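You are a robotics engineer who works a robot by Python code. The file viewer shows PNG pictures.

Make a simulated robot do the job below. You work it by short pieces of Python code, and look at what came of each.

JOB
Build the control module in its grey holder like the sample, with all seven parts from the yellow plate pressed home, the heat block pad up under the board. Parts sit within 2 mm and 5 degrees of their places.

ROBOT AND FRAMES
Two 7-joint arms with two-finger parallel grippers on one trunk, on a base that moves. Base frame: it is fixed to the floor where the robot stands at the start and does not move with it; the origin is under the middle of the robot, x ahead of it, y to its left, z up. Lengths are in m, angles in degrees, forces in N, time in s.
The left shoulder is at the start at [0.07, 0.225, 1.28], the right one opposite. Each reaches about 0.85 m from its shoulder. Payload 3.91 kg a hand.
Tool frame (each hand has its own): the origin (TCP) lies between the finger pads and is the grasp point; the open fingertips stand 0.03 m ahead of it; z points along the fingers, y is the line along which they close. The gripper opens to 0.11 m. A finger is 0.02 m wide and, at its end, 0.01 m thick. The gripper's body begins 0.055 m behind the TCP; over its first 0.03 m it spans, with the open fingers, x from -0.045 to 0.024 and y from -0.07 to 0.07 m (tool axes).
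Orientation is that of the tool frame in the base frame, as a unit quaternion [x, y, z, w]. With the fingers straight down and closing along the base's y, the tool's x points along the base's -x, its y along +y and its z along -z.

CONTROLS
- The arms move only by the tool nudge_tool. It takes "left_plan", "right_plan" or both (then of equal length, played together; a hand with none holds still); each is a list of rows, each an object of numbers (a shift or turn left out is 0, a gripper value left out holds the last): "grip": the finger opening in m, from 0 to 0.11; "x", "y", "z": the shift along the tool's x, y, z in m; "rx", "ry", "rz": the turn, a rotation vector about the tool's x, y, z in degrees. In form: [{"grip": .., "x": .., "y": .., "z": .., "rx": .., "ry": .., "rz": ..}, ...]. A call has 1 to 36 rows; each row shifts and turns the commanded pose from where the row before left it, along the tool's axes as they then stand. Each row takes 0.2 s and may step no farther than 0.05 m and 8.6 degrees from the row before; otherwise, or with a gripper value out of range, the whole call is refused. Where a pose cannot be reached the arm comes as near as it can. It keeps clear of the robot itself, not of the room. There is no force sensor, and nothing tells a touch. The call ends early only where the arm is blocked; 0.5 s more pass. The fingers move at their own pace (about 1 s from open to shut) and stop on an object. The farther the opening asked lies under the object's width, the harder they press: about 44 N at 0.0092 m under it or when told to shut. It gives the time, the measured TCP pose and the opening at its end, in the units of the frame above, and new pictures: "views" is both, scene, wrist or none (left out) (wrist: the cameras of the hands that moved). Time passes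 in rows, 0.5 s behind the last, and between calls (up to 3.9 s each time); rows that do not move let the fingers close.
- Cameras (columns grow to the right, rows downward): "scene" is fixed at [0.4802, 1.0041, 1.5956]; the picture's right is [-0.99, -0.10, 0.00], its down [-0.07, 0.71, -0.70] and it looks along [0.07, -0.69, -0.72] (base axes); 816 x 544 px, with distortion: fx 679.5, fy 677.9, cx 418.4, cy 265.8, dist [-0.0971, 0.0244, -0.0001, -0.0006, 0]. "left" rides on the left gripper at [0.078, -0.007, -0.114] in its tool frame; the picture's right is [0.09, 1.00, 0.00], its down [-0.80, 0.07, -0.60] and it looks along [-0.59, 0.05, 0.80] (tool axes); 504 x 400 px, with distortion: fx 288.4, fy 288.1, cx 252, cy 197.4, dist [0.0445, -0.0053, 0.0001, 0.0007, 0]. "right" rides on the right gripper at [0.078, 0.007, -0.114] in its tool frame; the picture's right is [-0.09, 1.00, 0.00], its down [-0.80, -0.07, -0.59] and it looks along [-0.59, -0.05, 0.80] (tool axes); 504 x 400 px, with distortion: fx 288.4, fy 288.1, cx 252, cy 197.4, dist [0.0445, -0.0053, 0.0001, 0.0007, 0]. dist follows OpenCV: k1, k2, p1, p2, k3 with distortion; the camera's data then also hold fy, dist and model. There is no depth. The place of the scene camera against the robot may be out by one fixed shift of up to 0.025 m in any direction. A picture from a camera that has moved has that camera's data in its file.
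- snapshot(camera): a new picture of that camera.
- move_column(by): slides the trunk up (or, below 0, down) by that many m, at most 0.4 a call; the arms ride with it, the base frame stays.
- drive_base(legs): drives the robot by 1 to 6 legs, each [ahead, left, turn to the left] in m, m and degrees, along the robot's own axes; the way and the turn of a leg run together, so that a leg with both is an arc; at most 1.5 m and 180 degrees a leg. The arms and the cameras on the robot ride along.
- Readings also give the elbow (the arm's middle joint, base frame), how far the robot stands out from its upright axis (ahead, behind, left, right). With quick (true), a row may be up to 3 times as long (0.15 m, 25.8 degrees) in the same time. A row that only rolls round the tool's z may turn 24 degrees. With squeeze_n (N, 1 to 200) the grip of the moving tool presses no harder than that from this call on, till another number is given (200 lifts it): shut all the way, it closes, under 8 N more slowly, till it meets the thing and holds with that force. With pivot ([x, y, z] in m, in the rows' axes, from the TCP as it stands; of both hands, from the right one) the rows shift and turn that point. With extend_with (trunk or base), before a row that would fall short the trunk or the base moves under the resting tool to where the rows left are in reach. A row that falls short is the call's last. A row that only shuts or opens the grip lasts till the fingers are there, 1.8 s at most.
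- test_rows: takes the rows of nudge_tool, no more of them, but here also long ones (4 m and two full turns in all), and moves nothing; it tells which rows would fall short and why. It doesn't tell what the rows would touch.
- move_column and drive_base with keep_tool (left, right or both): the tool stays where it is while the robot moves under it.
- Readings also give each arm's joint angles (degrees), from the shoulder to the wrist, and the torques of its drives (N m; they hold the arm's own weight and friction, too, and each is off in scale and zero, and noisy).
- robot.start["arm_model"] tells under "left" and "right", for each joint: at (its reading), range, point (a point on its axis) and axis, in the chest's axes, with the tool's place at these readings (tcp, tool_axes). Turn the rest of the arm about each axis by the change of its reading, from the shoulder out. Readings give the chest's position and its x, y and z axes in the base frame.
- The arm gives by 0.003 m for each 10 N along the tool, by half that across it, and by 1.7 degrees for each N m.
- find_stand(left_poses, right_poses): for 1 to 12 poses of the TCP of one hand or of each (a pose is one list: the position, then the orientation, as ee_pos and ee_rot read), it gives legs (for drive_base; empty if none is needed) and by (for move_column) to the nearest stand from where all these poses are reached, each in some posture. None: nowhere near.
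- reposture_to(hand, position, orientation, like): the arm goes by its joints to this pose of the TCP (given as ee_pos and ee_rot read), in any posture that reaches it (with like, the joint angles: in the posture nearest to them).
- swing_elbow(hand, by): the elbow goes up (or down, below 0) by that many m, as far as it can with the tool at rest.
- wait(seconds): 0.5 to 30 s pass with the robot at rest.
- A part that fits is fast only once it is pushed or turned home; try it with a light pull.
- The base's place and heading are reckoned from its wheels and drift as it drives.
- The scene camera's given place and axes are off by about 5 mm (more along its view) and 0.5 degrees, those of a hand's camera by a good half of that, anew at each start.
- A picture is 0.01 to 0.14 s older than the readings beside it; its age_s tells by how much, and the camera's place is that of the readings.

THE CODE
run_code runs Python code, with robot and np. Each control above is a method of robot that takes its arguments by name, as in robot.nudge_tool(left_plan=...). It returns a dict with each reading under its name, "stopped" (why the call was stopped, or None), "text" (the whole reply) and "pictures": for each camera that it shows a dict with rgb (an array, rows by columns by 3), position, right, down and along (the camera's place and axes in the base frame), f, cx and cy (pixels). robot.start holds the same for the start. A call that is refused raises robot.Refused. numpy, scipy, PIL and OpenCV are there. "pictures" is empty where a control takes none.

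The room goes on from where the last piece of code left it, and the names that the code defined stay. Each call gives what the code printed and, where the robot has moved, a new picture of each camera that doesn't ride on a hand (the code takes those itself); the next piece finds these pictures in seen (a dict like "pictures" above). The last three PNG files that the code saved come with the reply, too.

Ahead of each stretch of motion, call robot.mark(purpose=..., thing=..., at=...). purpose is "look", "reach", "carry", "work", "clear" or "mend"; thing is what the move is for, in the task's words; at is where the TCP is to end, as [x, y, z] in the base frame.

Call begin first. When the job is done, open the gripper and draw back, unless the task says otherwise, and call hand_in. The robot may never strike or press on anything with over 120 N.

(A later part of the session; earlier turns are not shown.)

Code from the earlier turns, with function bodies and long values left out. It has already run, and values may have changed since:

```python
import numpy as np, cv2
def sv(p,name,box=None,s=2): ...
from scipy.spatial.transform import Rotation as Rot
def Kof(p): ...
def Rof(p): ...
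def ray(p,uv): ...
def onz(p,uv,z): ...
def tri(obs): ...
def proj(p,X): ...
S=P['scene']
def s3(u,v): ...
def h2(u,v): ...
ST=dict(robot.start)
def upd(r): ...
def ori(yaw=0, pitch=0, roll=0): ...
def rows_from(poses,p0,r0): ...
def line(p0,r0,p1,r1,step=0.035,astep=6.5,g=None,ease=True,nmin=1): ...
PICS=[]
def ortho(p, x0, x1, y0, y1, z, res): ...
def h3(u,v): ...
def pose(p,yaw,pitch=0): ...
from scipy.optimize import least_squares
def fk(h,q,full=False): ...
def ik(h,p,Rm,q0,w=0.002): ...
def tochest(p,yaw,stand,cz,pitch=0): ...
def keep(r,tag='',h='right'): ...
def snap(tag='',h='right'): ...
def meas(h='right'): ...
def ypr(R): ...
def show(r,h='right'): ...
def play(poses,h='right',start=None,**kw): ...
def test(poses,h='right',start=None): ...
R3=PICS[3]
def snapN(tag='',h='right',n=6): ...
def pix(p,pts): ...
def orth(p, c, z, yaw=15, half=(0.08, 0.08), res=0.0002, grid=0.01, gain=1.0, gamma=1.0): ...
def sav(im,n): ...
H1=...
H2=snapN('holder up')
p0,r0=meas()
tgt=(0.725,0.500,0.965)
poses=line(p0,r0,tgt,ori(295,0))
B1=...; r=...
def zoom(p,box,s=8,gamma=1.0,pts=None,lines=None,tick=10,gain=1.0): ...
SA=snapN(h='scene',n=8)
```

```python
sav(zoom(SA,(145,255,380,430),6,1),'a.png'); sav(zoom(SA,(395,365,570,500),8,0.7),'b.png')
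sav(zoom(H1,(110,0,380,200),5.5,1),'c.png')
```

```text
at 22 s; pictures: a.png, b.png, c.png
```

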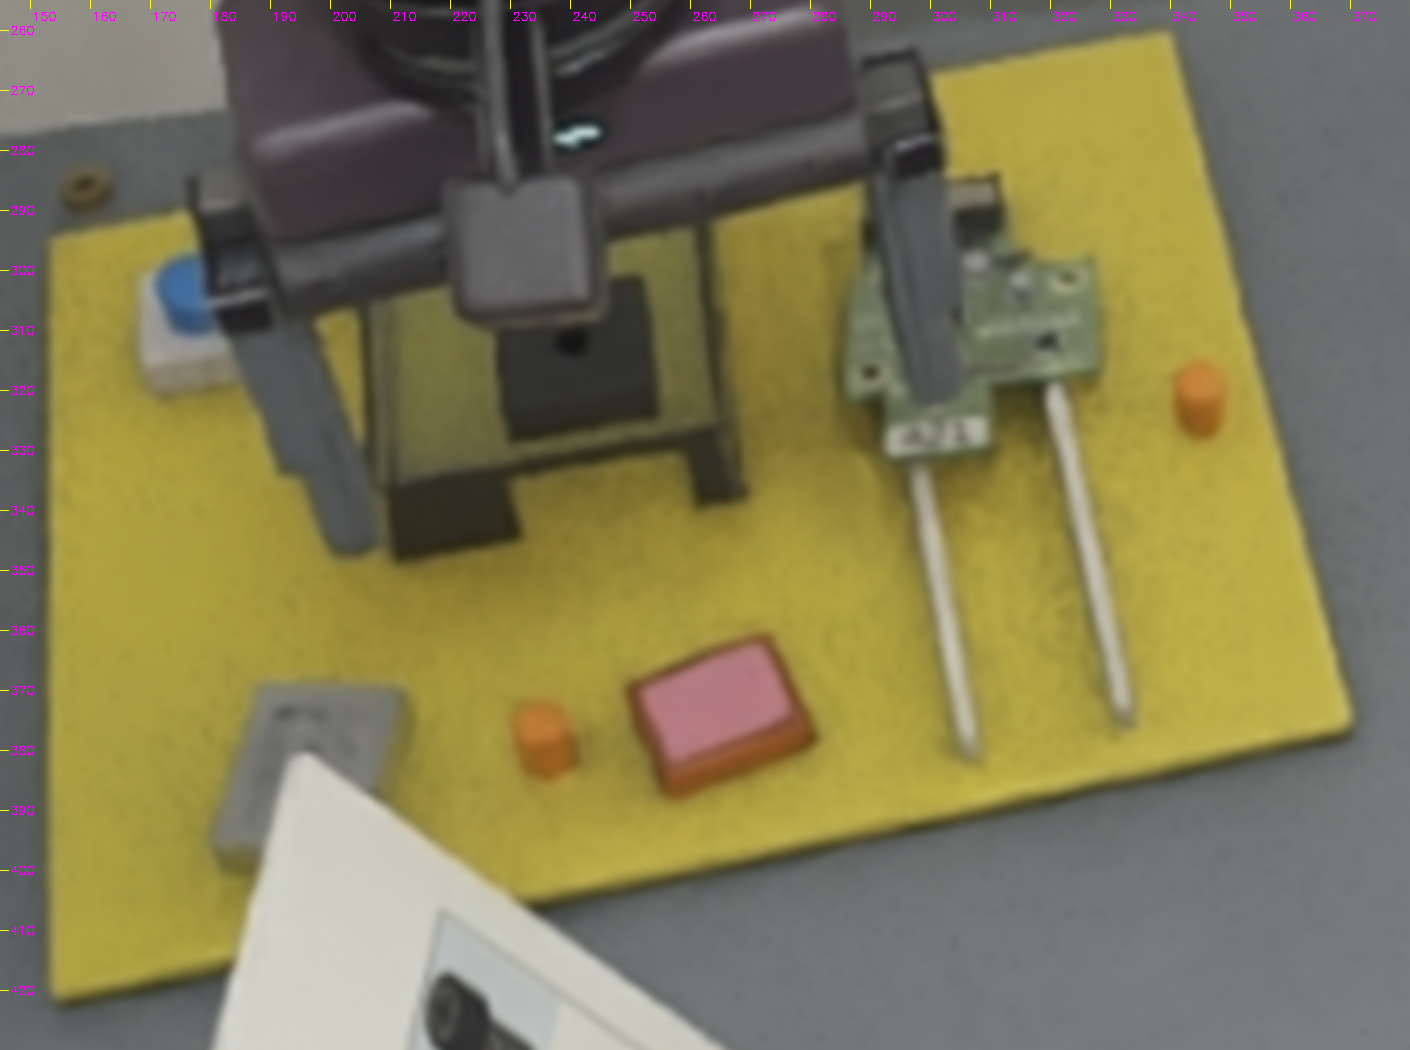

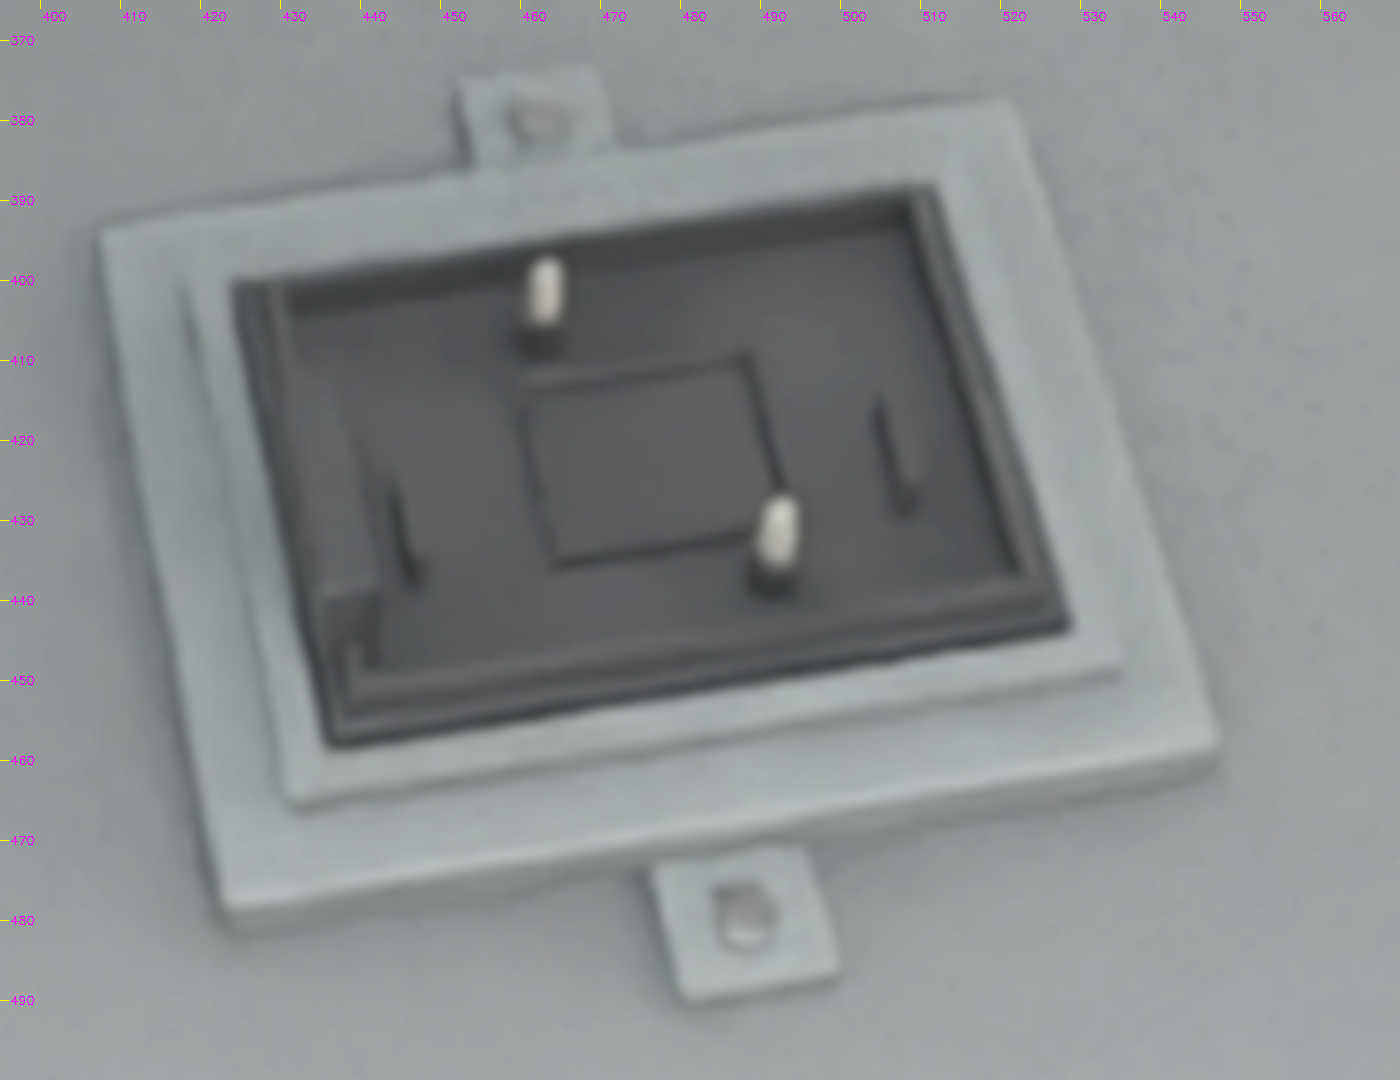

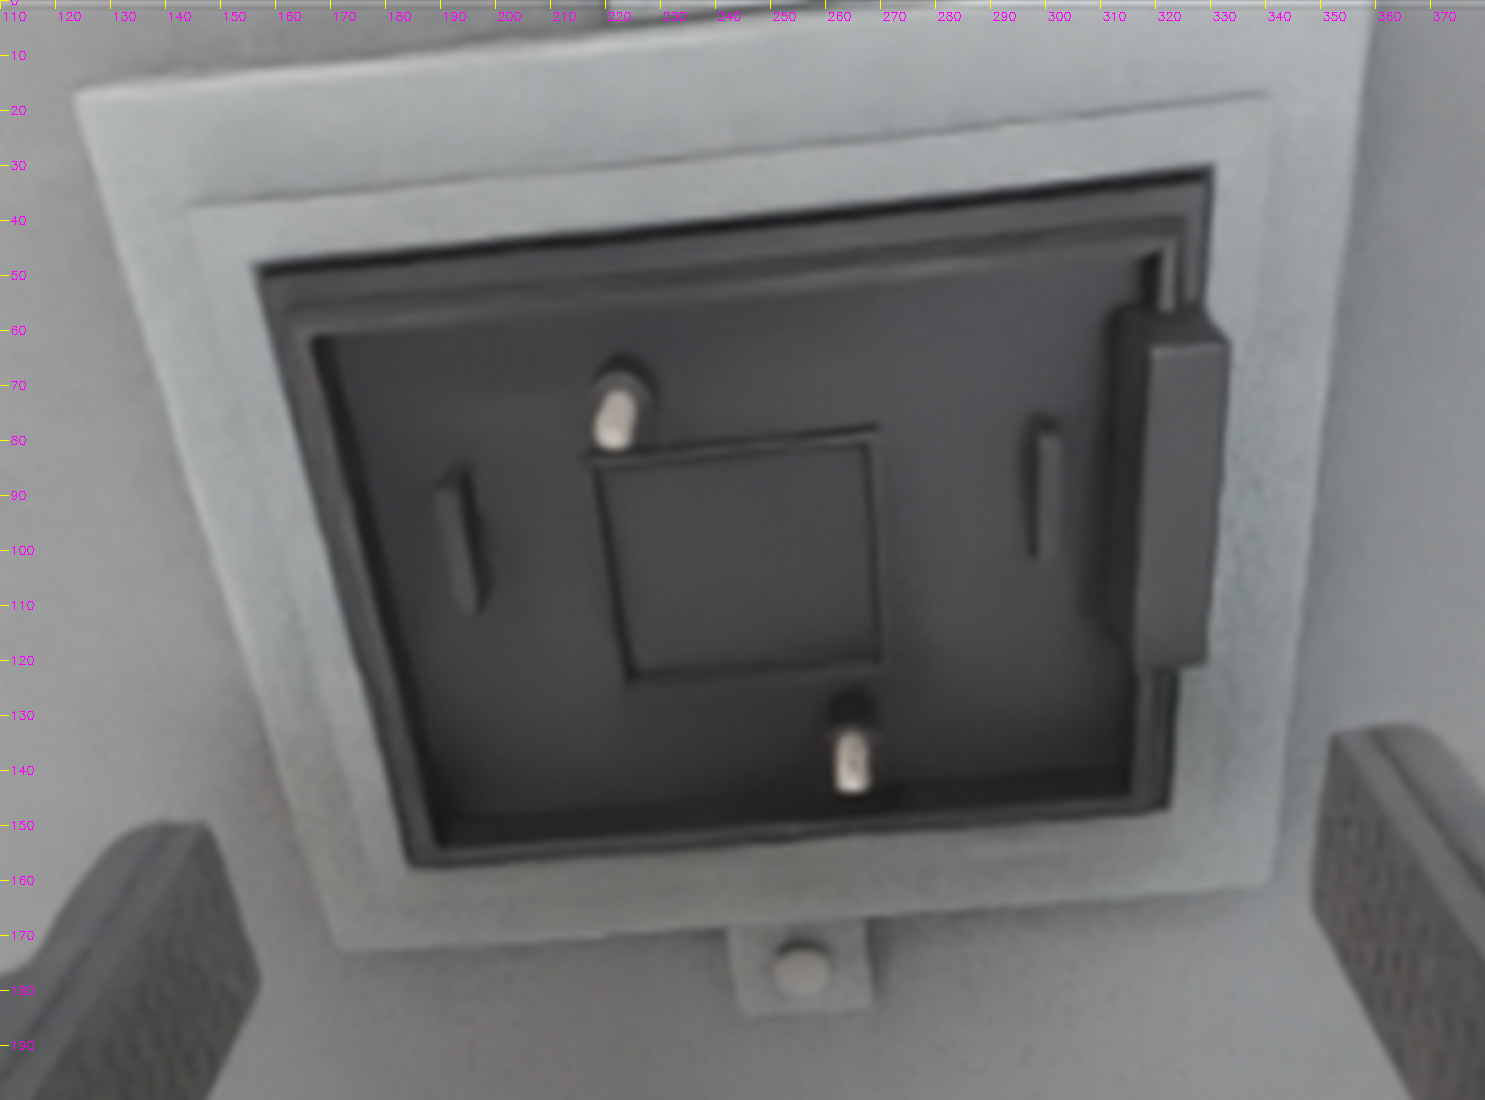

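```python
def Tool(p): return np.array(p['tcp'],float),Rot.from_quat(p['q'])
# nominal mount from pictures
for p in (R3,H1,H2,B1):
    t,R=Tool(p); print(R.inv().apply(p['position']-t), (R.inv()*Rot.from_matrix(Rof(p))).as_rotvec(degrees=True))
VIEWS={'R3':R3,'H1':H1,'H2':H2,'B1':B1,'SA':SA}
OBS=[]
def add(view,z,d,sig=0.3):
    for n,uv in d.items(): OBS.append((view,n,np.array([z[0]+uv[0]/z[2],z[1]+uv[1]/z[2]]),uv[2] if len(uv)>2 else sig))
add('H1',(140,15,7),dict(Omp=(112,231),Opp=(1335,104),Opm=(1279,923,.6),Omm=(310,999,.6),pinA=(571,447),pinB=(875,884),baseA=(579,412,.5),baseB=(874,843,.5),Kmp=(1254,334),Kpp=(1355,329),Kpm=(1325,740)))
add('H2',(160,0,8),dict(Omp=(139,262),Opp=(1224,147),Opm=(1199,922,.6),Omm=(302,997,.6),pinA=(549,445),pinB=(824,869),Pmm=(200,1112,.5),Ppm=(1323,1022,.5),Kmp=(1147,344),Kpp=(1236,336),Kpm=(1224,718,.6)))
add('H1',(110,0,5.5),dict(Pmp=(75,93),Pmm=(337,951,.5),Ppm=(1272,884,.5)))
add('R3',(0,0,5),dict(Opm=(741,279),Opp=(1033,290),Ppm=(701,341),Ppp=(1103,351),pinB=(759,93),Kpm=(836,294,.5),Kpp=(975,297,.5),Y1=(617,477,.5),Y2=(833,1133),cap1=(326,556),sock=(394,965),bh1=(357,765,.5),bh2=(232,629),chip=(291,714),shpp=(757,1087,.5),rail1=(624,634,.5),rail2=(660,728,.5)))
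add('SA',(395,365,8),dict(Opm=(230,281),Omm=(936,182),Omp=(1073,631),Opp=(326,751),Ppm=(102,232),Pmm=(1010,100,.5),Pmp=(1219,738,.5),Ppp=(224,905),pinA=(783,511),pinB=(548,273),baseA=(777,554,.5),baseB=(544,313,.5),Kpp=(322,592,.5),Kmp=(381,585,.5)))
add('SA',(145,255,6),dict(Y1=(1353,720,.5),Y2=(52,998,.5),cap1=(1199,380),cap2=(541,723),pdmp=(793,715),pdmm=(763,641),pdpp=(671,763),pdpm=(639,686),sock=(571,342),bh1=(870,373),bh2=(1067,278),lab1=(991,444,.5),lab2=(887,457,.5),shmm=(404,689,.5),shpm=(258,683,.5),shpp=(211,845,.5),rail1=(1126,712,.5),rail2=(969,746,.5)))
add('B1',(30,15,6),dict(Y1=(114,126,.6),cap1=(465,901),pdmp=(1167,381),pdmm=(1215,567),bh1=(1012,1028),bh2=(714,1124,.5),chip=(902,1100),lab1=(811,856),lab2=(986,869),rail1=(537,246,.5),rail2=(843,241,.5)))
add('B1',(240,15,6),dict(Y2=(1354,88,.6),cap2=(358,463),pdpp=(141,325),pdpm=(177,513),sock=(190,1150),shmm=(572,603),shpm=(805,670),shpp=(1001,328)))
t,R=Tool(H1); MT=np.mean([Tool(p)[1].inv().apply(p['position']-Tool(p)[0]) for p in (R3,H1,H2,B1)],0)
MR=Rot.concatenate([Tool(p)[1].inv()*Rot.from_matrix(Rof(p)) for p in (R3,H1,H2,B1)]).mean()
def toolcam(mx):
    c={k:H1[k] for k in ('f','fy','cx','cy','dist')}; Rm=(MR*Rot.from_rotvec(mx[3:6],degrees=True)).as_matrix()
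    c.update(position=MT+mx[:3]*1e-3,right=Rm[:,0],down=Rm[:,1],along=Rm[:,2]); return c
FT=np.array([[.01,-.055,.03],[-.01,-.055,.03],[.01,.055,.03],[-.01,.055,.03]])
FO=np.array([[110+208/5.5,823/5.5],[110+261/5.5,980/5.5],[240+671/6,15+711/6],[240+650/6,15+902/6]])
print(np.array(pix(toolcam(np.zeros(6)),FT)).T,FO)
```

```text
[ 0.079   0.0076 -0.1132] [-27.5736 -30.0713  91.5225]
[ 0.0779  0.0081 -0.1137] [-27.5842 -30.188   91.4514]
[ 0.0774  0.0059 -0.1137] [-27.705  -30.2131  91.4648]
[ 0.0774  0.0057 -0.1137] [-27.6175 -29.9406  91.5232]
[[150.3    149.0278]
 [160.5015 179.6192]
 [354.2422 132.3771]
 [349.7878 165.2991]] [[147.8182 149.6364]
 [157.4545 178.1818]
 [351.8333 133.5   ]
 [348.3333 165.3333]]
at 22 s; pictures: none, as the robot has not moved
```

```python
for i in range(3):
    r=robot.snapshot(camera='right'); print(list(r.keys())); p=r['pictures']['right']; print(p['position'],p['right'],p['down'],p['along'])
print(r['text']); print(B1['position'],B1['right'],B1['tcp'],B1['q'])
print(ST['text'])
import inspect
print([m for m in dir(robot) if not m.startswith('_')])
```

```text
['stopped', 'text', 'taken', 'pictures']
[0.6982 0.571  1.0802] [0.9412 0.3378 0.0038] [ 0.2702 -0.7595  0.5917] [ 0.2027 -0.5558 -0.8062]
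['stopped', 'text', 'taken', 'pictures']
[0.6982 0.571  1.0802] [0.9412 0.3378 0.0038] [ 0.2702 -0.7595  0.5917] [ 0.2027 -0.5558 -0.8062]
['stopped', 'text', 'taken', 'pictures']
[0.6982 0.571  1.0802] [0.9412 0.3378 0.0038] [ 0.2702 -0.7595  0.5917] [ 0.2027 -0.5558 -0.8062]
taken
[0.6982 0.571  1.0802] [0.9412 0.3378 0.0038] [0.7256 0.4985 0.9664] [0.539 0.842 0.001 0.   ]
t: 22.0
left_ee_pos: [0.4029, 1.1633, 1.0815]
left_ee_rot: [-0.503, 0.864, -0.001, 0.0]
left_grip_width: 0.1101
left_joint angles: [-28.3, 122.7, 2.2, 99.3, -55.5, 23.4, 154.7]
left_joint torques: [10.47, 9.1, 4.13, -3.39, -0.05, 0.02, 0.14]
left_elbow: [0.1547, 1.0664, 1.4796]
right_ee_pos: [0.7256, 0.4985, 0.9664]
right_ee_rot: [0.539, 0.842, 0.001, 0.0]
right_grip_width: 0.11
right_joint angles: [99.4, 44.7, -125.9, 94.5, -59.9, 4.2, -134.5]
right_joint torques: [21.57, -0.39, 7.52, -1.06, 0.08, -0.16, 0.1]
right_elbow: [0.6036, 0.2752, 1.3699]
right joints allow a turn about the tool's z of: [320.0, -40.0]
trunk travel left (down, up): [-0.845, 0.095]
robot x, y, heading: [0.1718, 0.5611, 21.2]
stands out: [0.56, 0.265, 0.549, 0.504]
chest position: [0.1793, 0.5653, 1.3465]
chest axes: [[0.9313, 0.3642, -0.0041], [-0.3642, 0.9313, -0.0007], [0.0036, 0.0021, 1.0]]
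['Refused', 'start']
at 22 s; pictures: none, as the robot has not moved
```

```python
from scipy.sparse import lil_matrix
MT=np.array([0.078,0.007,-0.114])
def camfix(p,mx,dv=np.zeros(6)):
    # mount error mx (mm in tool axes, deg in camera axes); dv view error (mm, deg, base axes)
    c=dict(p);Rc=Rot.from_matrix(Rof(p));Rt=Rc*MR.inv()
    Rm=(Rot.from_rotvec(dv[3:6],degrees=True)*Rc*Rot.from_rotvec(mx[3:6],degrees=True)).as_matrix()
    c.update(position=np.array(p['position'])+Rt.apply(mx[:3]*1e-3)+dv[:3]*1e-3,right=Rm[:,0],down=Rm[:,1],along=Rm[:,2])
    c['ttcp']=np.array(p['position'])-Rt.apply(MT)+dv[:3]*1e-3; c['tR']=Rot.from_rotvec(dv[3:6],degrees=True)*Rt
    return c
PT={};MX=np.zeros(6);DV={};CAM={}
SAMEZ=[['Omp','Opp','Opm','Omm'],['Pmp','Ppp','Ppm','Pmm'],['pinA','pinB'],['baseA','baseB'],['Kmp','Kpp','Kpm'],['Y1','Y2'],['cap1','cap2'],['pdmp','pdmm','pdpp','pdpm'],['shmm','shpm','shpp'],['rail1','rail2']]
FING=[(FT,FO,0.8)]
def BA(verbose=True):
    global MX
    names=sorted({o[1] for o in OBS}); vs=sorted({o[0] for o in OBS})
    for n in names:
        if n not in PT:
            ob=[(CAM.get(o[0],VIEWS[o[0]]),o[2]) for o in OBS if o[1]==n]
            PT[n]=tri(ob)[0] if len(ob)>1 else onz(*ob[0],0.865)
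    ni={n:i for i,n in enumerate(names)}
    byv={v:[o for o in OBS if o[0]==v] for v in vs}
    dat={v:(np.array([ni[o[1]] for o in byv[v]]),np.array([o[2] for o in byv[v]]),np.array([o[3] for o in byv[v]])) for v in vs}
    x0=np.r_[MX,np.concatenate([DV.get(v,np.zeros(6)) for v in vs]),np.concatenate([PT[n]*1e3 for n in names])]
    nv=len(vs)
    def cams(x): return {v:camfix(VIEWS[v],x[:6] if VIEWS[v].get('h')=='right' else np.zeros(6),x[6+6*i:12+6*i]) for i,v in enumerate(vs)}
    def f(x):
        X=x[6+6*nv:].reshape(-1,3)*1e-3;res=[x[:3]/3,x[3:6]/0.3];cs=cams(x)
        for i,v in enumerate(vs):
            d=x[6+6*i:12+6*i]
            res.append(d/np.array([.6]*3+[.1]*3) if VIEWS[v].get('h')=='right' else d/np.array([20]*3+[1.]*3))
            I,U,s=dat[v];res.append(((np.array(pix(cs[v],X[I])).T-U)/s[:,None]).ravel())
        for g in SAMEZ:
            g=[n for n in g if n in ni]
            if len(g)>1: z=X[[ni[n] for n in g],2];res.append((z-z.mean())/0.0003)
        for a,b,s in FING: res.append(((np.array(pix(toolcam(x[:6]),a)).T-b)/s).ravel())
        return np.concatenate(res)
    s=least_squares(f,x0,loss='soft_l1',f_scale=1.5)
    x=s.x;MX=x[:6].copy();CAM.update(cams(x));X=x[6+6*nv:].reshape(-1,3)*1e-3
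    cov=np.linalg.pinv(s.jac.T@s.jac);sd=np.sqrt(np.diag(cov))
    for i,v in enumerate(vs): DV[v]=x[6+6*i:12+6*i].copy()
    for n in names: PT[n]=X[ni[n]].copy()
    print('mount',np.round(MX,2),'sd',np.round(sd[:6],2),'cost',s.cost,len(s.fun))
    if verbose:
        for v in vs:
            I,U,sg=dat[v];e=np.array(pix(CAM[v],X[I])).T-U
            print(v,np.round(DV[v],2),'rms %.2f'%np.sqrt((e**2).mean()),[(names[i],np.round(k,1).tolist()) for i,k in zip(I,e) if np.abs(k).max()>0.8])
        for n in (names if verbose is True else verbose): print('%6s'%n,np.round(PT[n]*1e3,1),np.round(sd[6+6*nv+3*ni[n]:][:3],1))
BA()
print(np.array(pix(toolcam(MX),FT)).T-FO)
```

```text
mount [ 0.01  2.06  0.77 -0.08 -0.3  -0.19] sd [0.55 0.55 0.63 0.14 0.16 0.14] cost 33.338831957826585 258
B1 [ 0.03  0.16  0.1  -0.03 -0.    0.03] rms 0.14 []
H1 [-0.1   0.27 -0.14  0.04  0.02 -0.02] rms 0.21 []
H2 [ 0.06 -0.01 -0.03  0.   -0.02 -0.03] rms 0.23 []
R3 [ 0.02 -0.46  0.07 -0.07 -0.    0.  ] rms 0.34 [('Y1', [-1.0, -0.0])]
SA [-6.68 -4.46  0.49  0.36  0.36 -0.36] rms 0.23 []
   Kmp [479.  599.2 888.4] [0.6 0.6 1.7]
   Kpm [497.4 565.5 888.4] [0.7 0.7 1.7]
   Kpp [487.4 601.1 888.4] [0.6 0.6 1.7]
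   Omm [396.6 505.8 866.3] [0.7 1.  1.5]
   Omp [375.4 584.8 866.3] [0.7 0.7 1.5]
   Opm [507.1 535.3 866.3] [0.6 0.8 1.5]
   Opp [485.5 614.8 866.3] [0.6 0.6 1.5]
   Pmm [383.8 483.5 858.9] [0.8 1.2 1.7]
   Pmp [353.5 597.3 858.9] [0.8 0.7 1.6]
   Ppm [529.2 522.8 858.9] [0.7 0.9 1.6]
   Ppp [498.2 637.  858.8] [0.7 0.7 1.6]
    Y1 [580.7 496.1 853.1] [0.7 0.8 1.3]
    Y2 [842.7 593.8 853. ] [1.2 1.  1.3]
 baseA [420.8 578.3 871.2] [0.6 0.9 2.5]
 baseB [458.  539.4 871.2] [0.6 1.3 2.5]
   bh1 [703.9 419.  865.7] [0.8 1.3 1.7]
   bh2 [664.5 382.6 862.4] [0.9 1.2 1.5]
  cap1 [627.3 415.5 867.6] [0.7 1.  1.2]
  cap2 [752.8 524.5 867.7] [0.8 0.8 1.3]
  chip [691.  397.8 863. ] [0.8 1.2 1.4]
  lab1 [671.2 439.5 868.5] [0.8 1.5 2.2]
  lab2 [694.1 445.5 868.2] [0.8 1.7 2.6]
  pdmm [711.4 495.5 864.8] [0.8 0.9 1.3]
  pdmp [699.6 514.5 864.9] [0.7 0.8 1.3]
  pdpm [735.1 511.  865. ] [0.8 0.9 1.3]
  pdpp [723.2 529.5 864.9] [0.8 0.8 1.3]
  pinA [421.2 578.8 884.6] [0.5 0.7 1.7]
  pinB [457.7 540.8 884.7] [0.5 0.8 1.7]
 rail1 [628.7 503.2 861.8] [0.7 0.8 1.3]
 rail2 [660.9 515.7 861.8] [0.7 0.8 1.3]
  shmm [786.  517.5 865.8] [1.  1.  1.5]
  shpm [818.5 519.5 865.8] [1.2 1.  1.5]
  shpp [815.5 561.6 865.8] [1.1 0.9 1.5]
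  sock [763.7 441.  895.7] [1.  1.3 1.7]
[[ 0.1255 -0.5204]
 [ 0.8762  1.4854]
 [ 0.1362 -0.5408]
 [-0.6499  0.5674]]
at 22 s; pictures: none, as the robot has not moved
```

```python
def reg(name,p):
    VIEWS[name]=p; CAM[name]=camfix(p,MX); return CAM[name]
def cur():
    p=PICS[-1]; c=camfix(p,MX); a,R=meas()
    if np.linalg.norm(c['ttcp']-a)<0.004: return 0.35*a+0.65*c['ttcp'],c['tR']
    return a,R
def look(name,n=6):
    p=snapN(name,'right',n); c=reg(name,p); print(' cam tcp',np.round(c['ttcp']*1e3,1),np.round(ypr(c['tR']),2)); return c
st=cur();print(st[0],ypr(st[1]))
tgt=(0.7173,0.5126,0.906)
poses=line(*st,tgt,ori(302.5),g=0.037,step=0.015)
if test(poses,start=st):
    robot.mark(purpose='reach',thing='the heat block',at=[0.7173,0.5126,0.887])
    r=play(poses+[poses[-1]]*2,start=st); c=look('B2'); sav(zoom(c,(130,60,380,245),6),'a.png'); sv(c,'b.png',s=3)
```

```text
[0.725  0.498  0.9661] [294.7693  -0.1636   0.1993]
every row is in reach
t 23.7 stopped None pos [0.7174, 0.5139, 0.9066] ypr [302.61   0.15   0.21] grip 0.0375
 joints [91.6, 38.8, -127.8, 88.8, -53.0, 1.8, -141.1] tq [22.07, 0.3, 6.76, -0.57, -0.1, -0.08, 0.05] chest [0.179, 0.5653, 1.3465]
pic 9 right B2 noise 4.2979026
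 cam tcp [715.1 513.  904.1] [302.64   0.09   0.06]
at 24 s; pictures: scene, a.png, b.png
```

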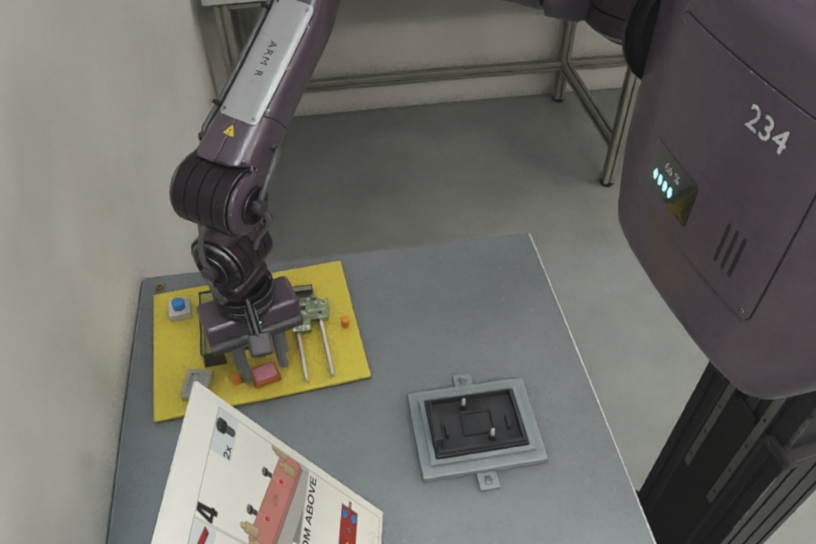

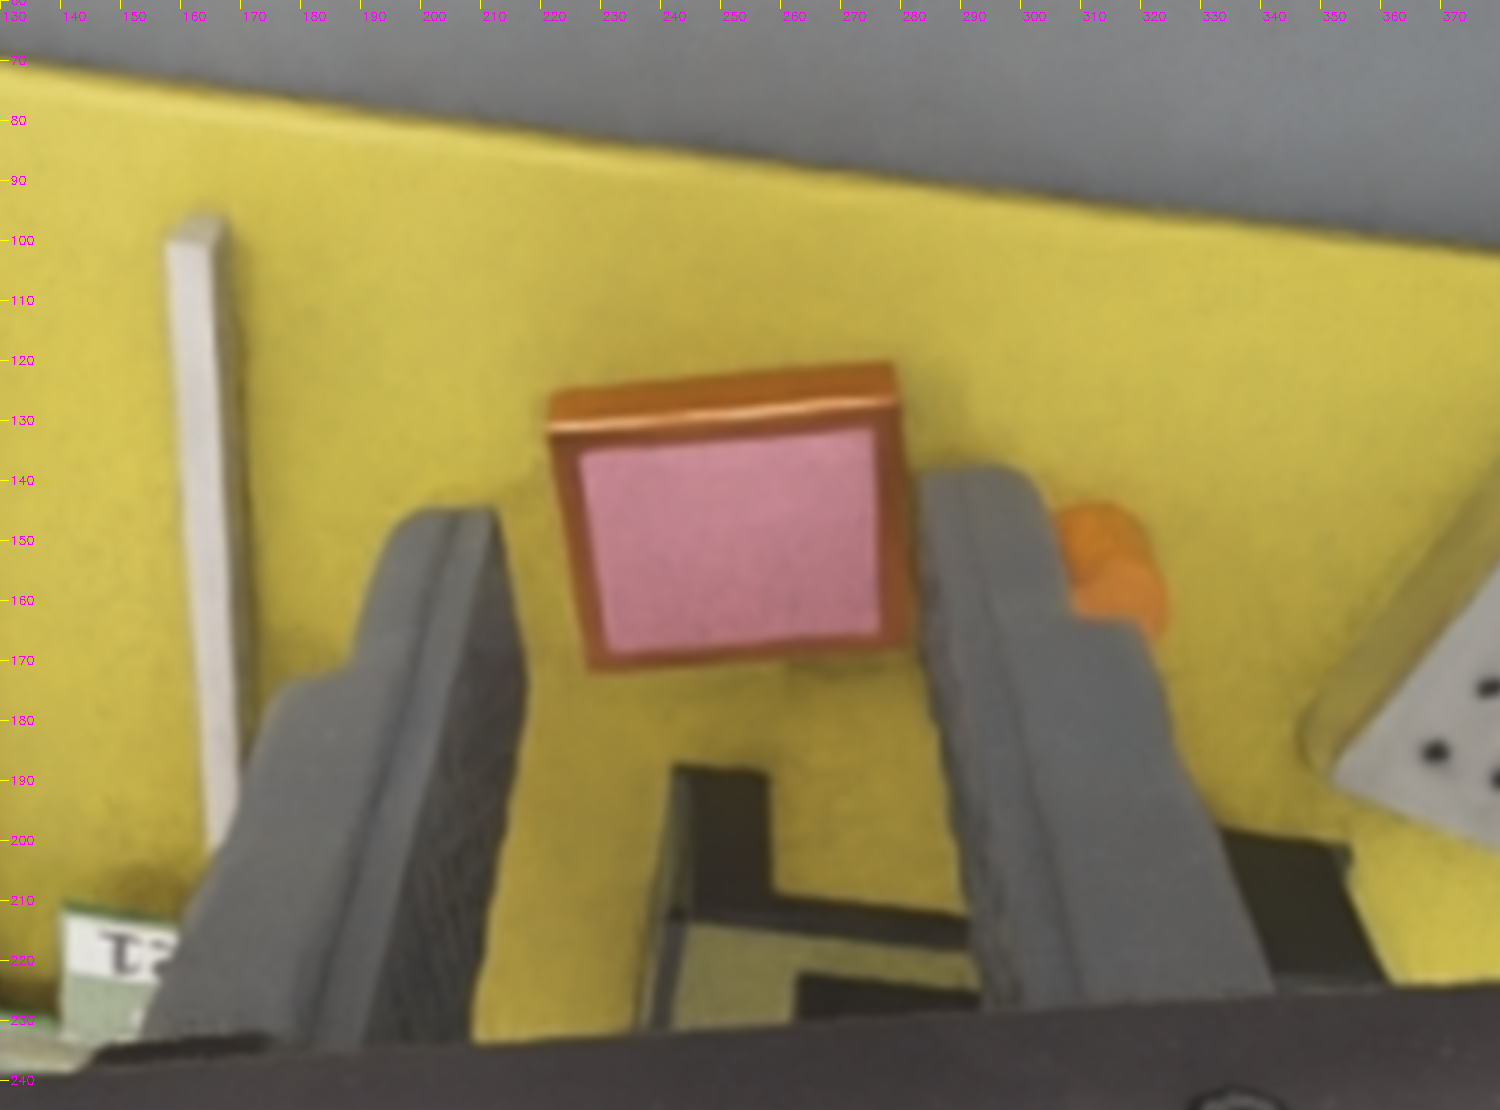

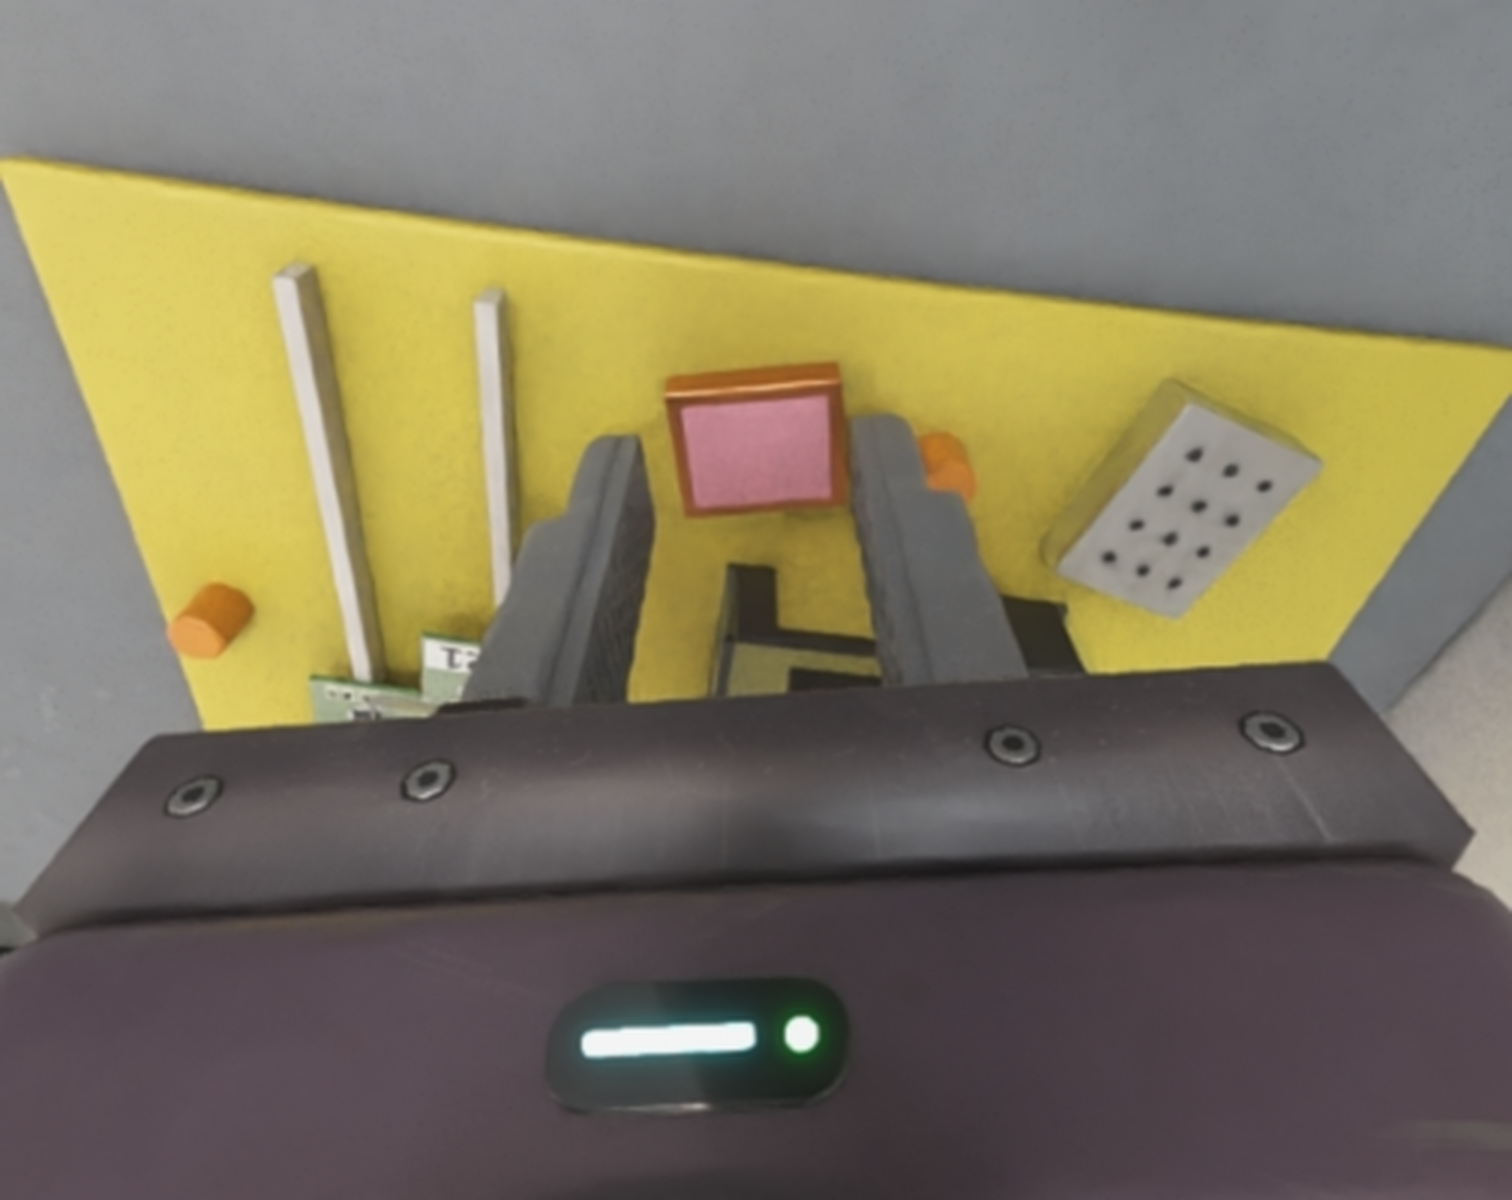

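```python
import inspect
src_note='view prior 1mm'
VS=1.0
def BA(verbose=True):
    global MX
    names=sorted({o[1] for o in OBS}); vs=sorted({o[0] for o in OBS})
    for n in names:
        if n not in PT:
            ob=[(CAM.get(o[0],VIEWS[o[0]]),o[2]) for o in OBS if o[1]==n]
            PT[n]=tri(ob)[0] if len(ob)>1 else onz(*ob[0],0.865)
    ni={n:i for i,n in enumerate(names)}
    byv={v:[o for o in OBS if o[0]==v] for v in vs}
    dat={v:(np.array([ni[o[1]] for o in byv[v]]),np.array([o[2] for o in byv[v]]),np.array([o[3] for o in byv[v]])) for v in vs}
    x0=np.r_[MX,np.concatenate([DV.get(v,np.zeros(6)) for v in vs]),np.concatenate([PT[n]*1e3 for n in names])]
    nv=len(vs)
    mu={}
    for v in vs:
        mu[v]=np.zeros(6)
        if VIEWS[v].get('h')=='right':
            c=camfix(VIEWS[v],np.zeros(6)); d=(VIEWS[v]['tcp']-c['ttcp'])*1e3
            if np.linalg.norm(d)<5: mu[v][:3]=0.35*d
    def cams(x): return {v:camfix(VIEWS[v],x[:6] if VIEWS[v].get('h')=='right' else np.zeros(6),x[6+6*i:12+6*i]) for i,v in enumerate(vs)}
    def f(x):
        X=x[6+6*nv:].reshape(-1,3)*1e-3;res=[x[:3]/3,x[3:6]/0.3];cs=cams(x)
        for i,v in enumerate(vs):
            d=x[6+6*i:12+6*i]-mu[v]
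            res.append(d/np.array([.8]*3+[.12]*3) if VIEWS[v].get('h')=='right' else d/np.array([20]*3+[1.]*3))
            I,U,s=dat[v];res.append(((np.array(pix(cs[v],X[I])).T-U)/s[:,None]).ravel())
        for g in SAMEZ:
            g=[n for n in g if n in ni]
            if len(g)>1: z=X[[ni[n] for n in g],2];res.append((z-z.mean())/0.0003)
        for a,b,s in FING: res.append(((np.array(pix(toolcam(x[:6]),a)).T-b)/s).ravel())
        return np.concatenate(res)
    s=least_squares(f,x0,loss='soft_l1',f_scale=1.5,max_nfev=25)
    x=s.x;MX=x[:6].copy();CAM.update(cams(x));X=x[6+6*nv:].reshape(-1,3)*1e-3
    cov=np.linalg.pinv(s.jac.T@s.jac);sd=np.sqrt(np.diag(cov))
    for i,v in enumerate(vs): DV[v]=x[6+6*i:12+6*i].copy()
    for n in names: PT[n]=X[ni[n]].copy()
    print('mount',np.round(MX,2),'sd',np.round(sd[:6],2),'cost %.1f'%s.cost,len(s.fun))
    if verbose:
        for v in vs:
            I,U,sg=dat[v];e=np.array(pix(CAM[v],X[I])).T-U
            print(v,np.round(DV[v],2),'rms %.2f'%np.sqrt((e**2).mean()),[(names[i],np.round(k,1).tolist()) for i,k in zip(I,e) if np.abs(k).max()>0.8])
        for n in (names if verbose is True else verbose): print('%6s'%n,np.round(PT[n]*1e3,1),np.round(sd[6+6*nv+3*ni[n]:][:3],1))
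def intool(v,X):
    c=CAM[v] if isinstance(v,str) else v
    return c['tR'].inv().apply(np.array(X)-c['ttcp'])
add('B2',(130,60,6),dict(pdmp=(579,454),pdpp=(873,428),pdpm=(880,632),pdmm=(610,655),rail2=(190,241,.5),shmm=(1330,778,.5),lab1=(62,912,.5)))
add('B2',(-1/3,-1/3,3),dict(cap1=(194,636,.4),rail1=(287,279,.5),shpm=(1180,619,.5),shpp=(1323,463,.5),Y1=(0,160,1.5)))
FING.append((np.array([[.01,-.01875,.03],[-.01,-.01875,.03],[.01,.01875,.03]]),np.array([[130+495/6,60+507/6],[130+529/6,60+690/6],[130+917/6,60+472/6]]),0.8))
BA(['Y1','pdmp','pdpp','pdpm','pdmm','cap1','cap2','pinA','pinB','baseA','Omp','shmm','rail1','lab1'])
pad=np.mean([PT[k] for k in ('pdmp','pdpp','pdpm','pdmm')],0)
print('pad',pad,'in tool',intool('B2',pad)*1e3,[np.round(intool('B2',PT[k])*1e3,1) for k in ('pdmp','pdpp','pdpm','pdmm','cap2')])
c=CAM['B2'];print(c['ttcp'],ypr(c['tR']))
def zz(z,uv): return (z[0]+uv[0]/z[2],z[1]+uv[1]/z[2])
for uv in [(547,430),(899,400),(908,646),(590,674)]: print('top',np.round(intool(c,onz(c,zz((130,60,6),uv),pad[2]-0.001))*1e3,1))
for uv in [(551,391),(895,361)]: print('bot',np.round(intool(c,onz(c,zz((130,60,6),uv),PT['Y1'][2]))*1e3,1))
for a,b,s in FING: print(np.array(pix(toolcam(MX),a)).T-b)
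```

```text
mount [-0.07  2.03  0.97 -0.09 -0.24 -0.16] sd [0.51 0.51 0.6  0.14 0.16 0.14] cost 41.6 294
B1 [ 0.4   0.65  0.1  -0.06  0.01  0.06] rms 0.19 []
B2 [ 0.67  0.2   0.97  0.03 -0.03 -0.05] rms 0.31 []
H1 [-0.06  0.48 -0.13  0.06  0.   -0.02] rms 0.21 []
H2 [ 0.21  0.29  0.01 -0.   -0.   -0.05] rms 0.23 []
R3 [ 0.33 -0.71  0.49 -0.08  0.    0.02] rms 0.33 [('Y1', [-1.0, -0.0])]
SA [-5.98 -3.75  0.81  0.35  0.39 -0.35] rms 0.24 []
    Y1 [581.3 496.2 852.6] [0.7 0.8 1.2]
  pdmp [700.2 514.8 864.6] [0.7 0.8 1.2]
  pdpp [723.8 529.8 864.5] [0.7 0.7 1.2]
  pdpm [735.6 511.2 864.6] [0.7 0.8 1.2]
  pdmm [712.1 495.8 864.5] [0.7 0.8 1.2]
  cap1 [627.7 415.8 867.4] [0.7 0.9 1.1]
  cap2 [753.4 524.8 867.5] [0.8 0.8 1.2]
  pinA [421.5 578.9 884.2] [0.6 0.8 1.7]
  pinB [458.1 540.9 884.2] [0.6 0.9 1.7]
 baseA [421.1 578.4 870.7] [0.7 1.  2.5]
   Omp [375.7 584.9 865.9] [0.7 0.8 1.5]
  shmm [786.8 517.9 865.3] [0.9 0.9 1.3]
 rail1 [629.5 503.3 861.5] [0.6 0.8 1.2]
  lab1 [671.8 439.9 868.6] [0.7 1.2 1.6]
pad [0.7179 0.5129 0.8646] in tool [-1.3409  1.6634 40.5245] [array([  9.8, -12.3,  40.4]), array([ 9.8, 15.7, 40.6]), array([-12.3,  15.7,  40.5]), array([-12.6, -12.4,  40.6]), array([-10.4,  37.9,  37.6])]
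[0.7157 0.5132 0.9051] [302.5867   0.0744   0.0947]
top [ 11.9 -15.1  41.5]
top [12.  18.2 41.5]
top [-14.8  18.4  41.6]
top [-15.3 -14.8  41.5]
bot [ 11.3 -15.8  52.4]
bot [11.4 18.6 52.5]
[[-0.325  -0.5071]
 [ 0.47    1.5438]
 [-0.0249 -0.5991]
 [-0.8146  0.5423]]
[[ 0.654  -0.3264]
 [ 0.7713  0.3649]
 [-0.382   0.0096]]
at 24 s; pictures: none, as the robot has not moved
```

```python
def nudge(rows,**kw):
    rr=[]
    for w in rows:
        d={k:(float(v)*1e-3 if k in('x','y','z','grip') else float(v)) for k,v in w.items()}
        rr.append(d if d else {'x':0.0})
    r=upd(robot.nudge_tool(right_plan=rr,**kw)); show(r); return r
robot.mark(purpose='reach',thing='the heat block',at=[0.7179,0.5129,0.887])
r=nudge([dict(x=-1.4,y=1.7,z=2),dict(z=4),dict(z=6),dict(z=4),dict(z=2.2),{},dict(grip=0)],squeeze_n=30)
c=look('B3'); sav(zoom(c,(150,80,360,245),7),'a.png')
```

```text
t 26.1 stopped None pos [0.7187, 0.5126, 0.888] ypr [302.61   0.1    0.06] grip 0.0333
 joints [89.3, 37.4, -128.2, 85.8, -51.3, 1.8, -141.9] tq [20.55, -0.12, 6.31, -0.36, 0.0, 0.04, 0.06] chest [0.179, 0.5655, 1.3465]
pic 10 right B3 noise 1.7397145
 cam tcp [718.2 512.6 886.1] [302.55   0.12  -0.02]
at 26 s; pictures: scene, a.png
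```

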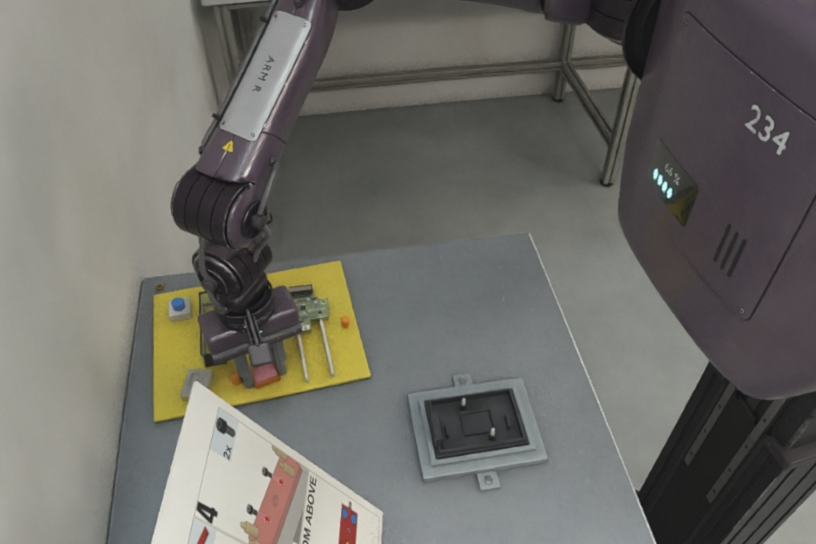

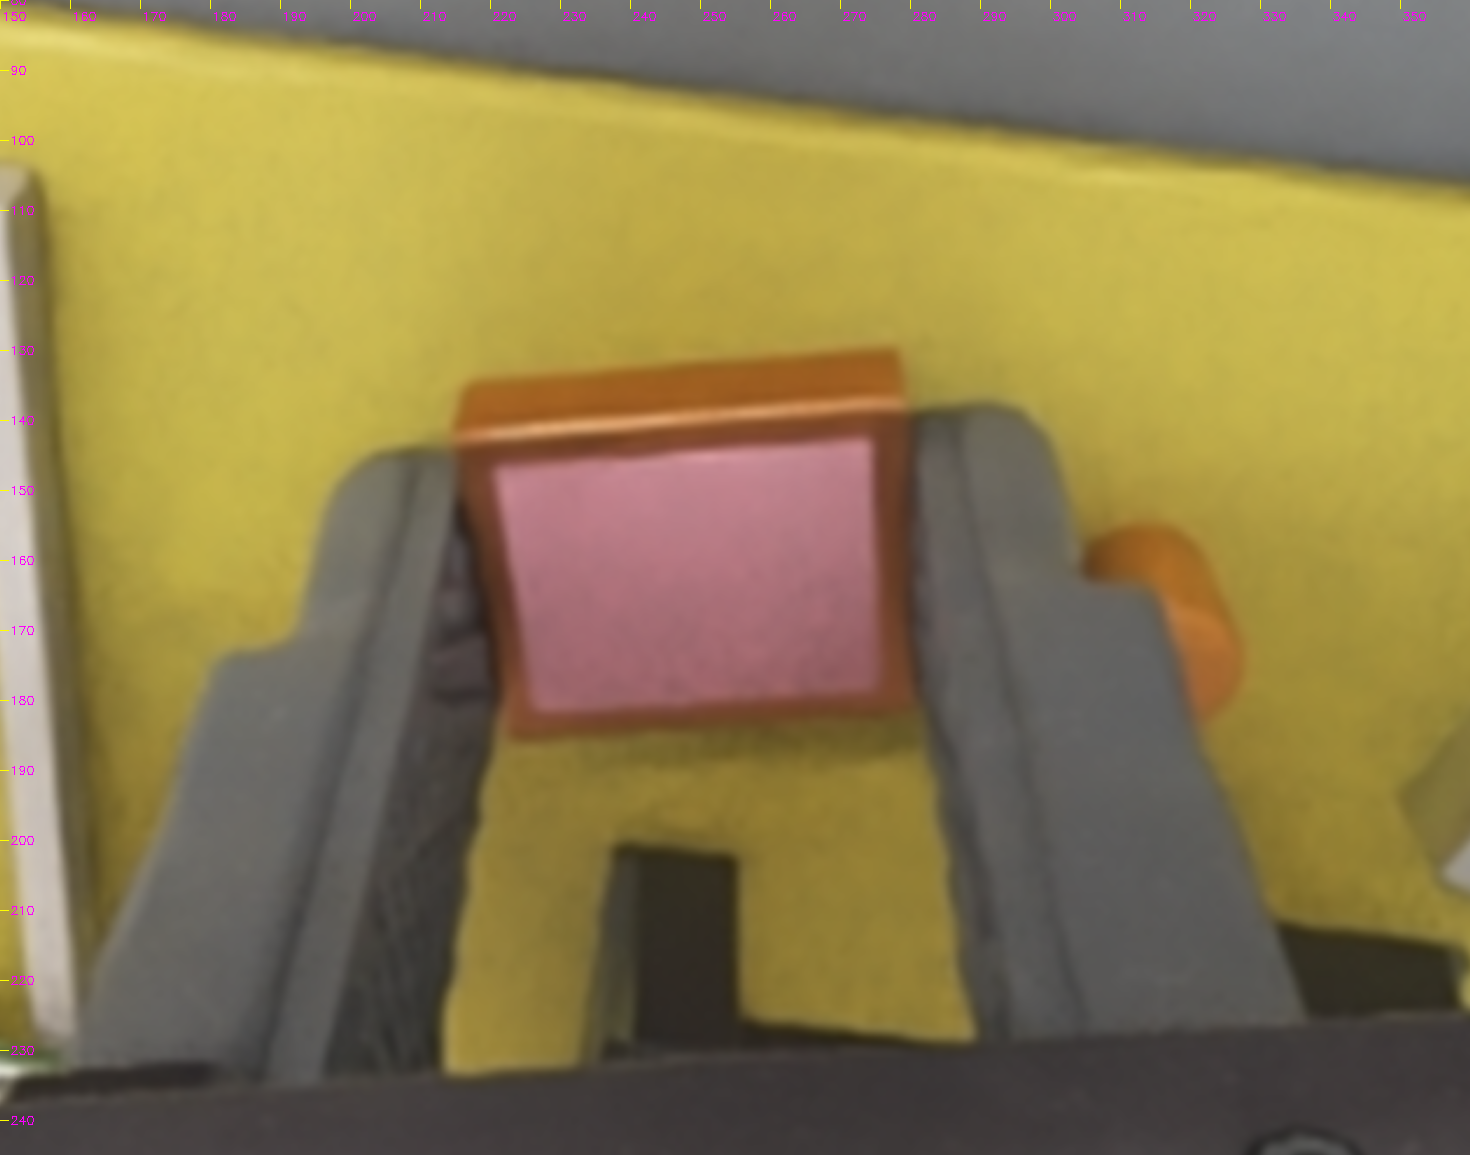

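```python
add('H1',(140,15,7),dict(qmp=(548,487,.5),qpp=(895,458,.5),qpm=(912,738,.5),qmm=(592,760,.5)))
add('H2',(160,0,8),dict(qmp=(526,500,.5),qpp=(842,474,.5),qpm=(855,740,.5),qmm=(560,764,.5)))
add('SA',(395,365,8),dict(qpm=(520,388,.8),qmm=(750,357,.8)))
add('R3',(0,0,5),dict(qpp=(922,112,.7),qpm=(800,108,.7)))
add('B3',(150,80,7),dict(pdmp=(494,466),pdpp=(872,436),pdpm=(882,690),pdmm=(534,713),shmm=(1442,875,.6)))
SAMEZ.append(['qmp','qpp','qpm','qmm'])
BA(['qmp','qpp','qpm','qmm','pdmp','Y1'])
pk=np.mean([PT[k] for k in ('qmp','qpp','qpm','qmm')],0);print('pocket',pk)
pad=np.mean([PT[k] for k in ('pdmp','pdpp','pdpm','pdmm')],0); BLK=intool('B3',pad);print('pad in tool',BLK*1e3, intool('B3',PT['Y1'])*1e3)
def spline(st,wps,step=0.04,astep=7,g=None,tacc=0.25):
    # smooth path through corner-cut waypoints; wps: list of (pos,rot)
    from scipy.interpolate import BSpline
    Pn=np.array([st[0]]+[np.array(w[0],float) for w in wps]);Rs=[st[1]]+[w[1] for w in wps]
    E=np.array([ypr(R) for R in Rs]);E[:,0]=np.degrees(np.unwrap(np.radians(E[:,0])))
    for i,w in enumerate(wps):
        if len(w)>2: E[i+1,0]=w[2]
    C=np.hstack([Pn,E]);n=len(C);k=min(2,n-1)
    kn=np.r_[[0]*k,np.linspace(0,1,n-k+1),[1]*k];b=BSpline(kn,C,k)
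    tt=np.linspace(0,1,600);Y=b(tt)
    ds=np.maximum(np.linalg.norm(np.diff(Y[:,:3],axis=0),axis=1)/step,np.linalg.norm(np.diff(Y[:,3:],axis=0),axis=1)/astep)
    s=np.r_[0,np.cumsum(ds)];N=int(np.ceil(s[-1]*1.3))+1
    u=np.arange(1,N+1)/N;u=0.4*u+0.6*(3*u*u-2*u**3)
    out=[]
    for x in u:
        y=b(np.interp(x*s[-1],s,tt));out.append((y[:3],ori(*y[3:]),g))
    return out
c=CAM['B3'];st=(c['ttcp'],c['tR'])
Rt=ori(285.1);tgt=np.r_[pk[:2],0.925]-Rt.apply([BLK[0],BLK[1],0])
poses=spline(st,[(st[0]+[0,0,0.06],st[1]),(tgt+[0,0,0.035],Rt),(tgt,Rt)])
print(len(poses),[np.round(p[0],3) for p in poses])
if test(poses,start=st):
    robot.mark(purpose='carry',thing='the heat block',at=[float(tgt[0]),float(tgt[1]),0.895])
    r=play(poses,start=st); c=look('H3'); sav(zoom(c,(120,40,380,245),5.5,0.7),'a.png')
```

```text
mount [-0.06  2.04  0.98 -0.09 -0.24 -0.17] sd [0.51 0.49 0.6  0.14 0.15 0.14] cost 47.6 338
B1 [ 0.53  0.63 -0.11 -0.05  0.    0.04] rms 0.19 []
B2 [ 0.8   0.21  0.72  0.04 -0.03 -0.07] rms 0.33 []
B3 [ 0.04 -0.06  1.27 -0.03  0.02  0.07] rms 0.26 []
H1 [-0.1   0.51 -0.19  0.06  0.   -0.02] rms 0.19 []
H2 [ 0.17  0.32  0.04 -0.    0.   -0.04] rms 0.21 []
R3 [ 0.29 -0.67  0.43 -0.06  0.01  0.  ] rms 0.45 [('Y1', [-1.0, -0.0]), ('qpm', [2.0, 0.1])]
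SA [-5.73 -3.85  1.34  0.39  0.41 -0.35] rms 0.25 []
   qmp [418.4 568.8 863.3] [0.7 1.  2.7]
   qpp [453.1 577.8 863.3] [0.6 0.9 2.7]
   qpm [460.9 549.2 863.3] [0.7 1.1 2.7]
   qmm [426.1 540.3 863.3] [0.7 1.2 2.7]
  pdmp [700.4 514.7 864.2] [0.6 0.7 1.2]
    Y1 [581.3 496.2 852.2] [0.6 0.7 1.2]
pocket [0.4396 0.559  0.8633]
pad in tool [ 0.4063  0.1485 23.2268] [  60.1325 -124.0419   35.0703]
12 [array([0.716, 0.513, 0.902]), array([0.705, 0.515, 0.919]), array([0.683, 0.518, 0.934]), array([0.654, 0.523, 0.944]), array([0.622, 0.528, 0.95 ]), array([0.588, 0.534, 0.953]), array([0.553, 0.54 , 0.955]), array([0.52 , 0.545, 0.954]), array([0.49 , 0.55 , 0.952]), array([0.464, 0.554, 0.947]), array([0.446, 0.558, 0.938]), array([0.44 , 0.559, 0.925])]
every row is in reach
t 29.0 stopped None pos [0.4404, 0.5583, 0.9249] ypr [284.95  -0.25  -0.05] grip 0.0333
 joints [82.4, 28.4, -122.3, 128.1, -64.0, -26.8, -78.4] tq [15.67, 0.27, 5.7, 5.08, -0.08, -0.17, 0.08] chest [0.1784, 0.5656, 1.349]
pic 11 right H3 noise 2.1507726
 cam tcp [439.7 558.6 925.3] [284.99  -0.19  -0.2 ]
at 29 s; pictures: scene, a.png
```

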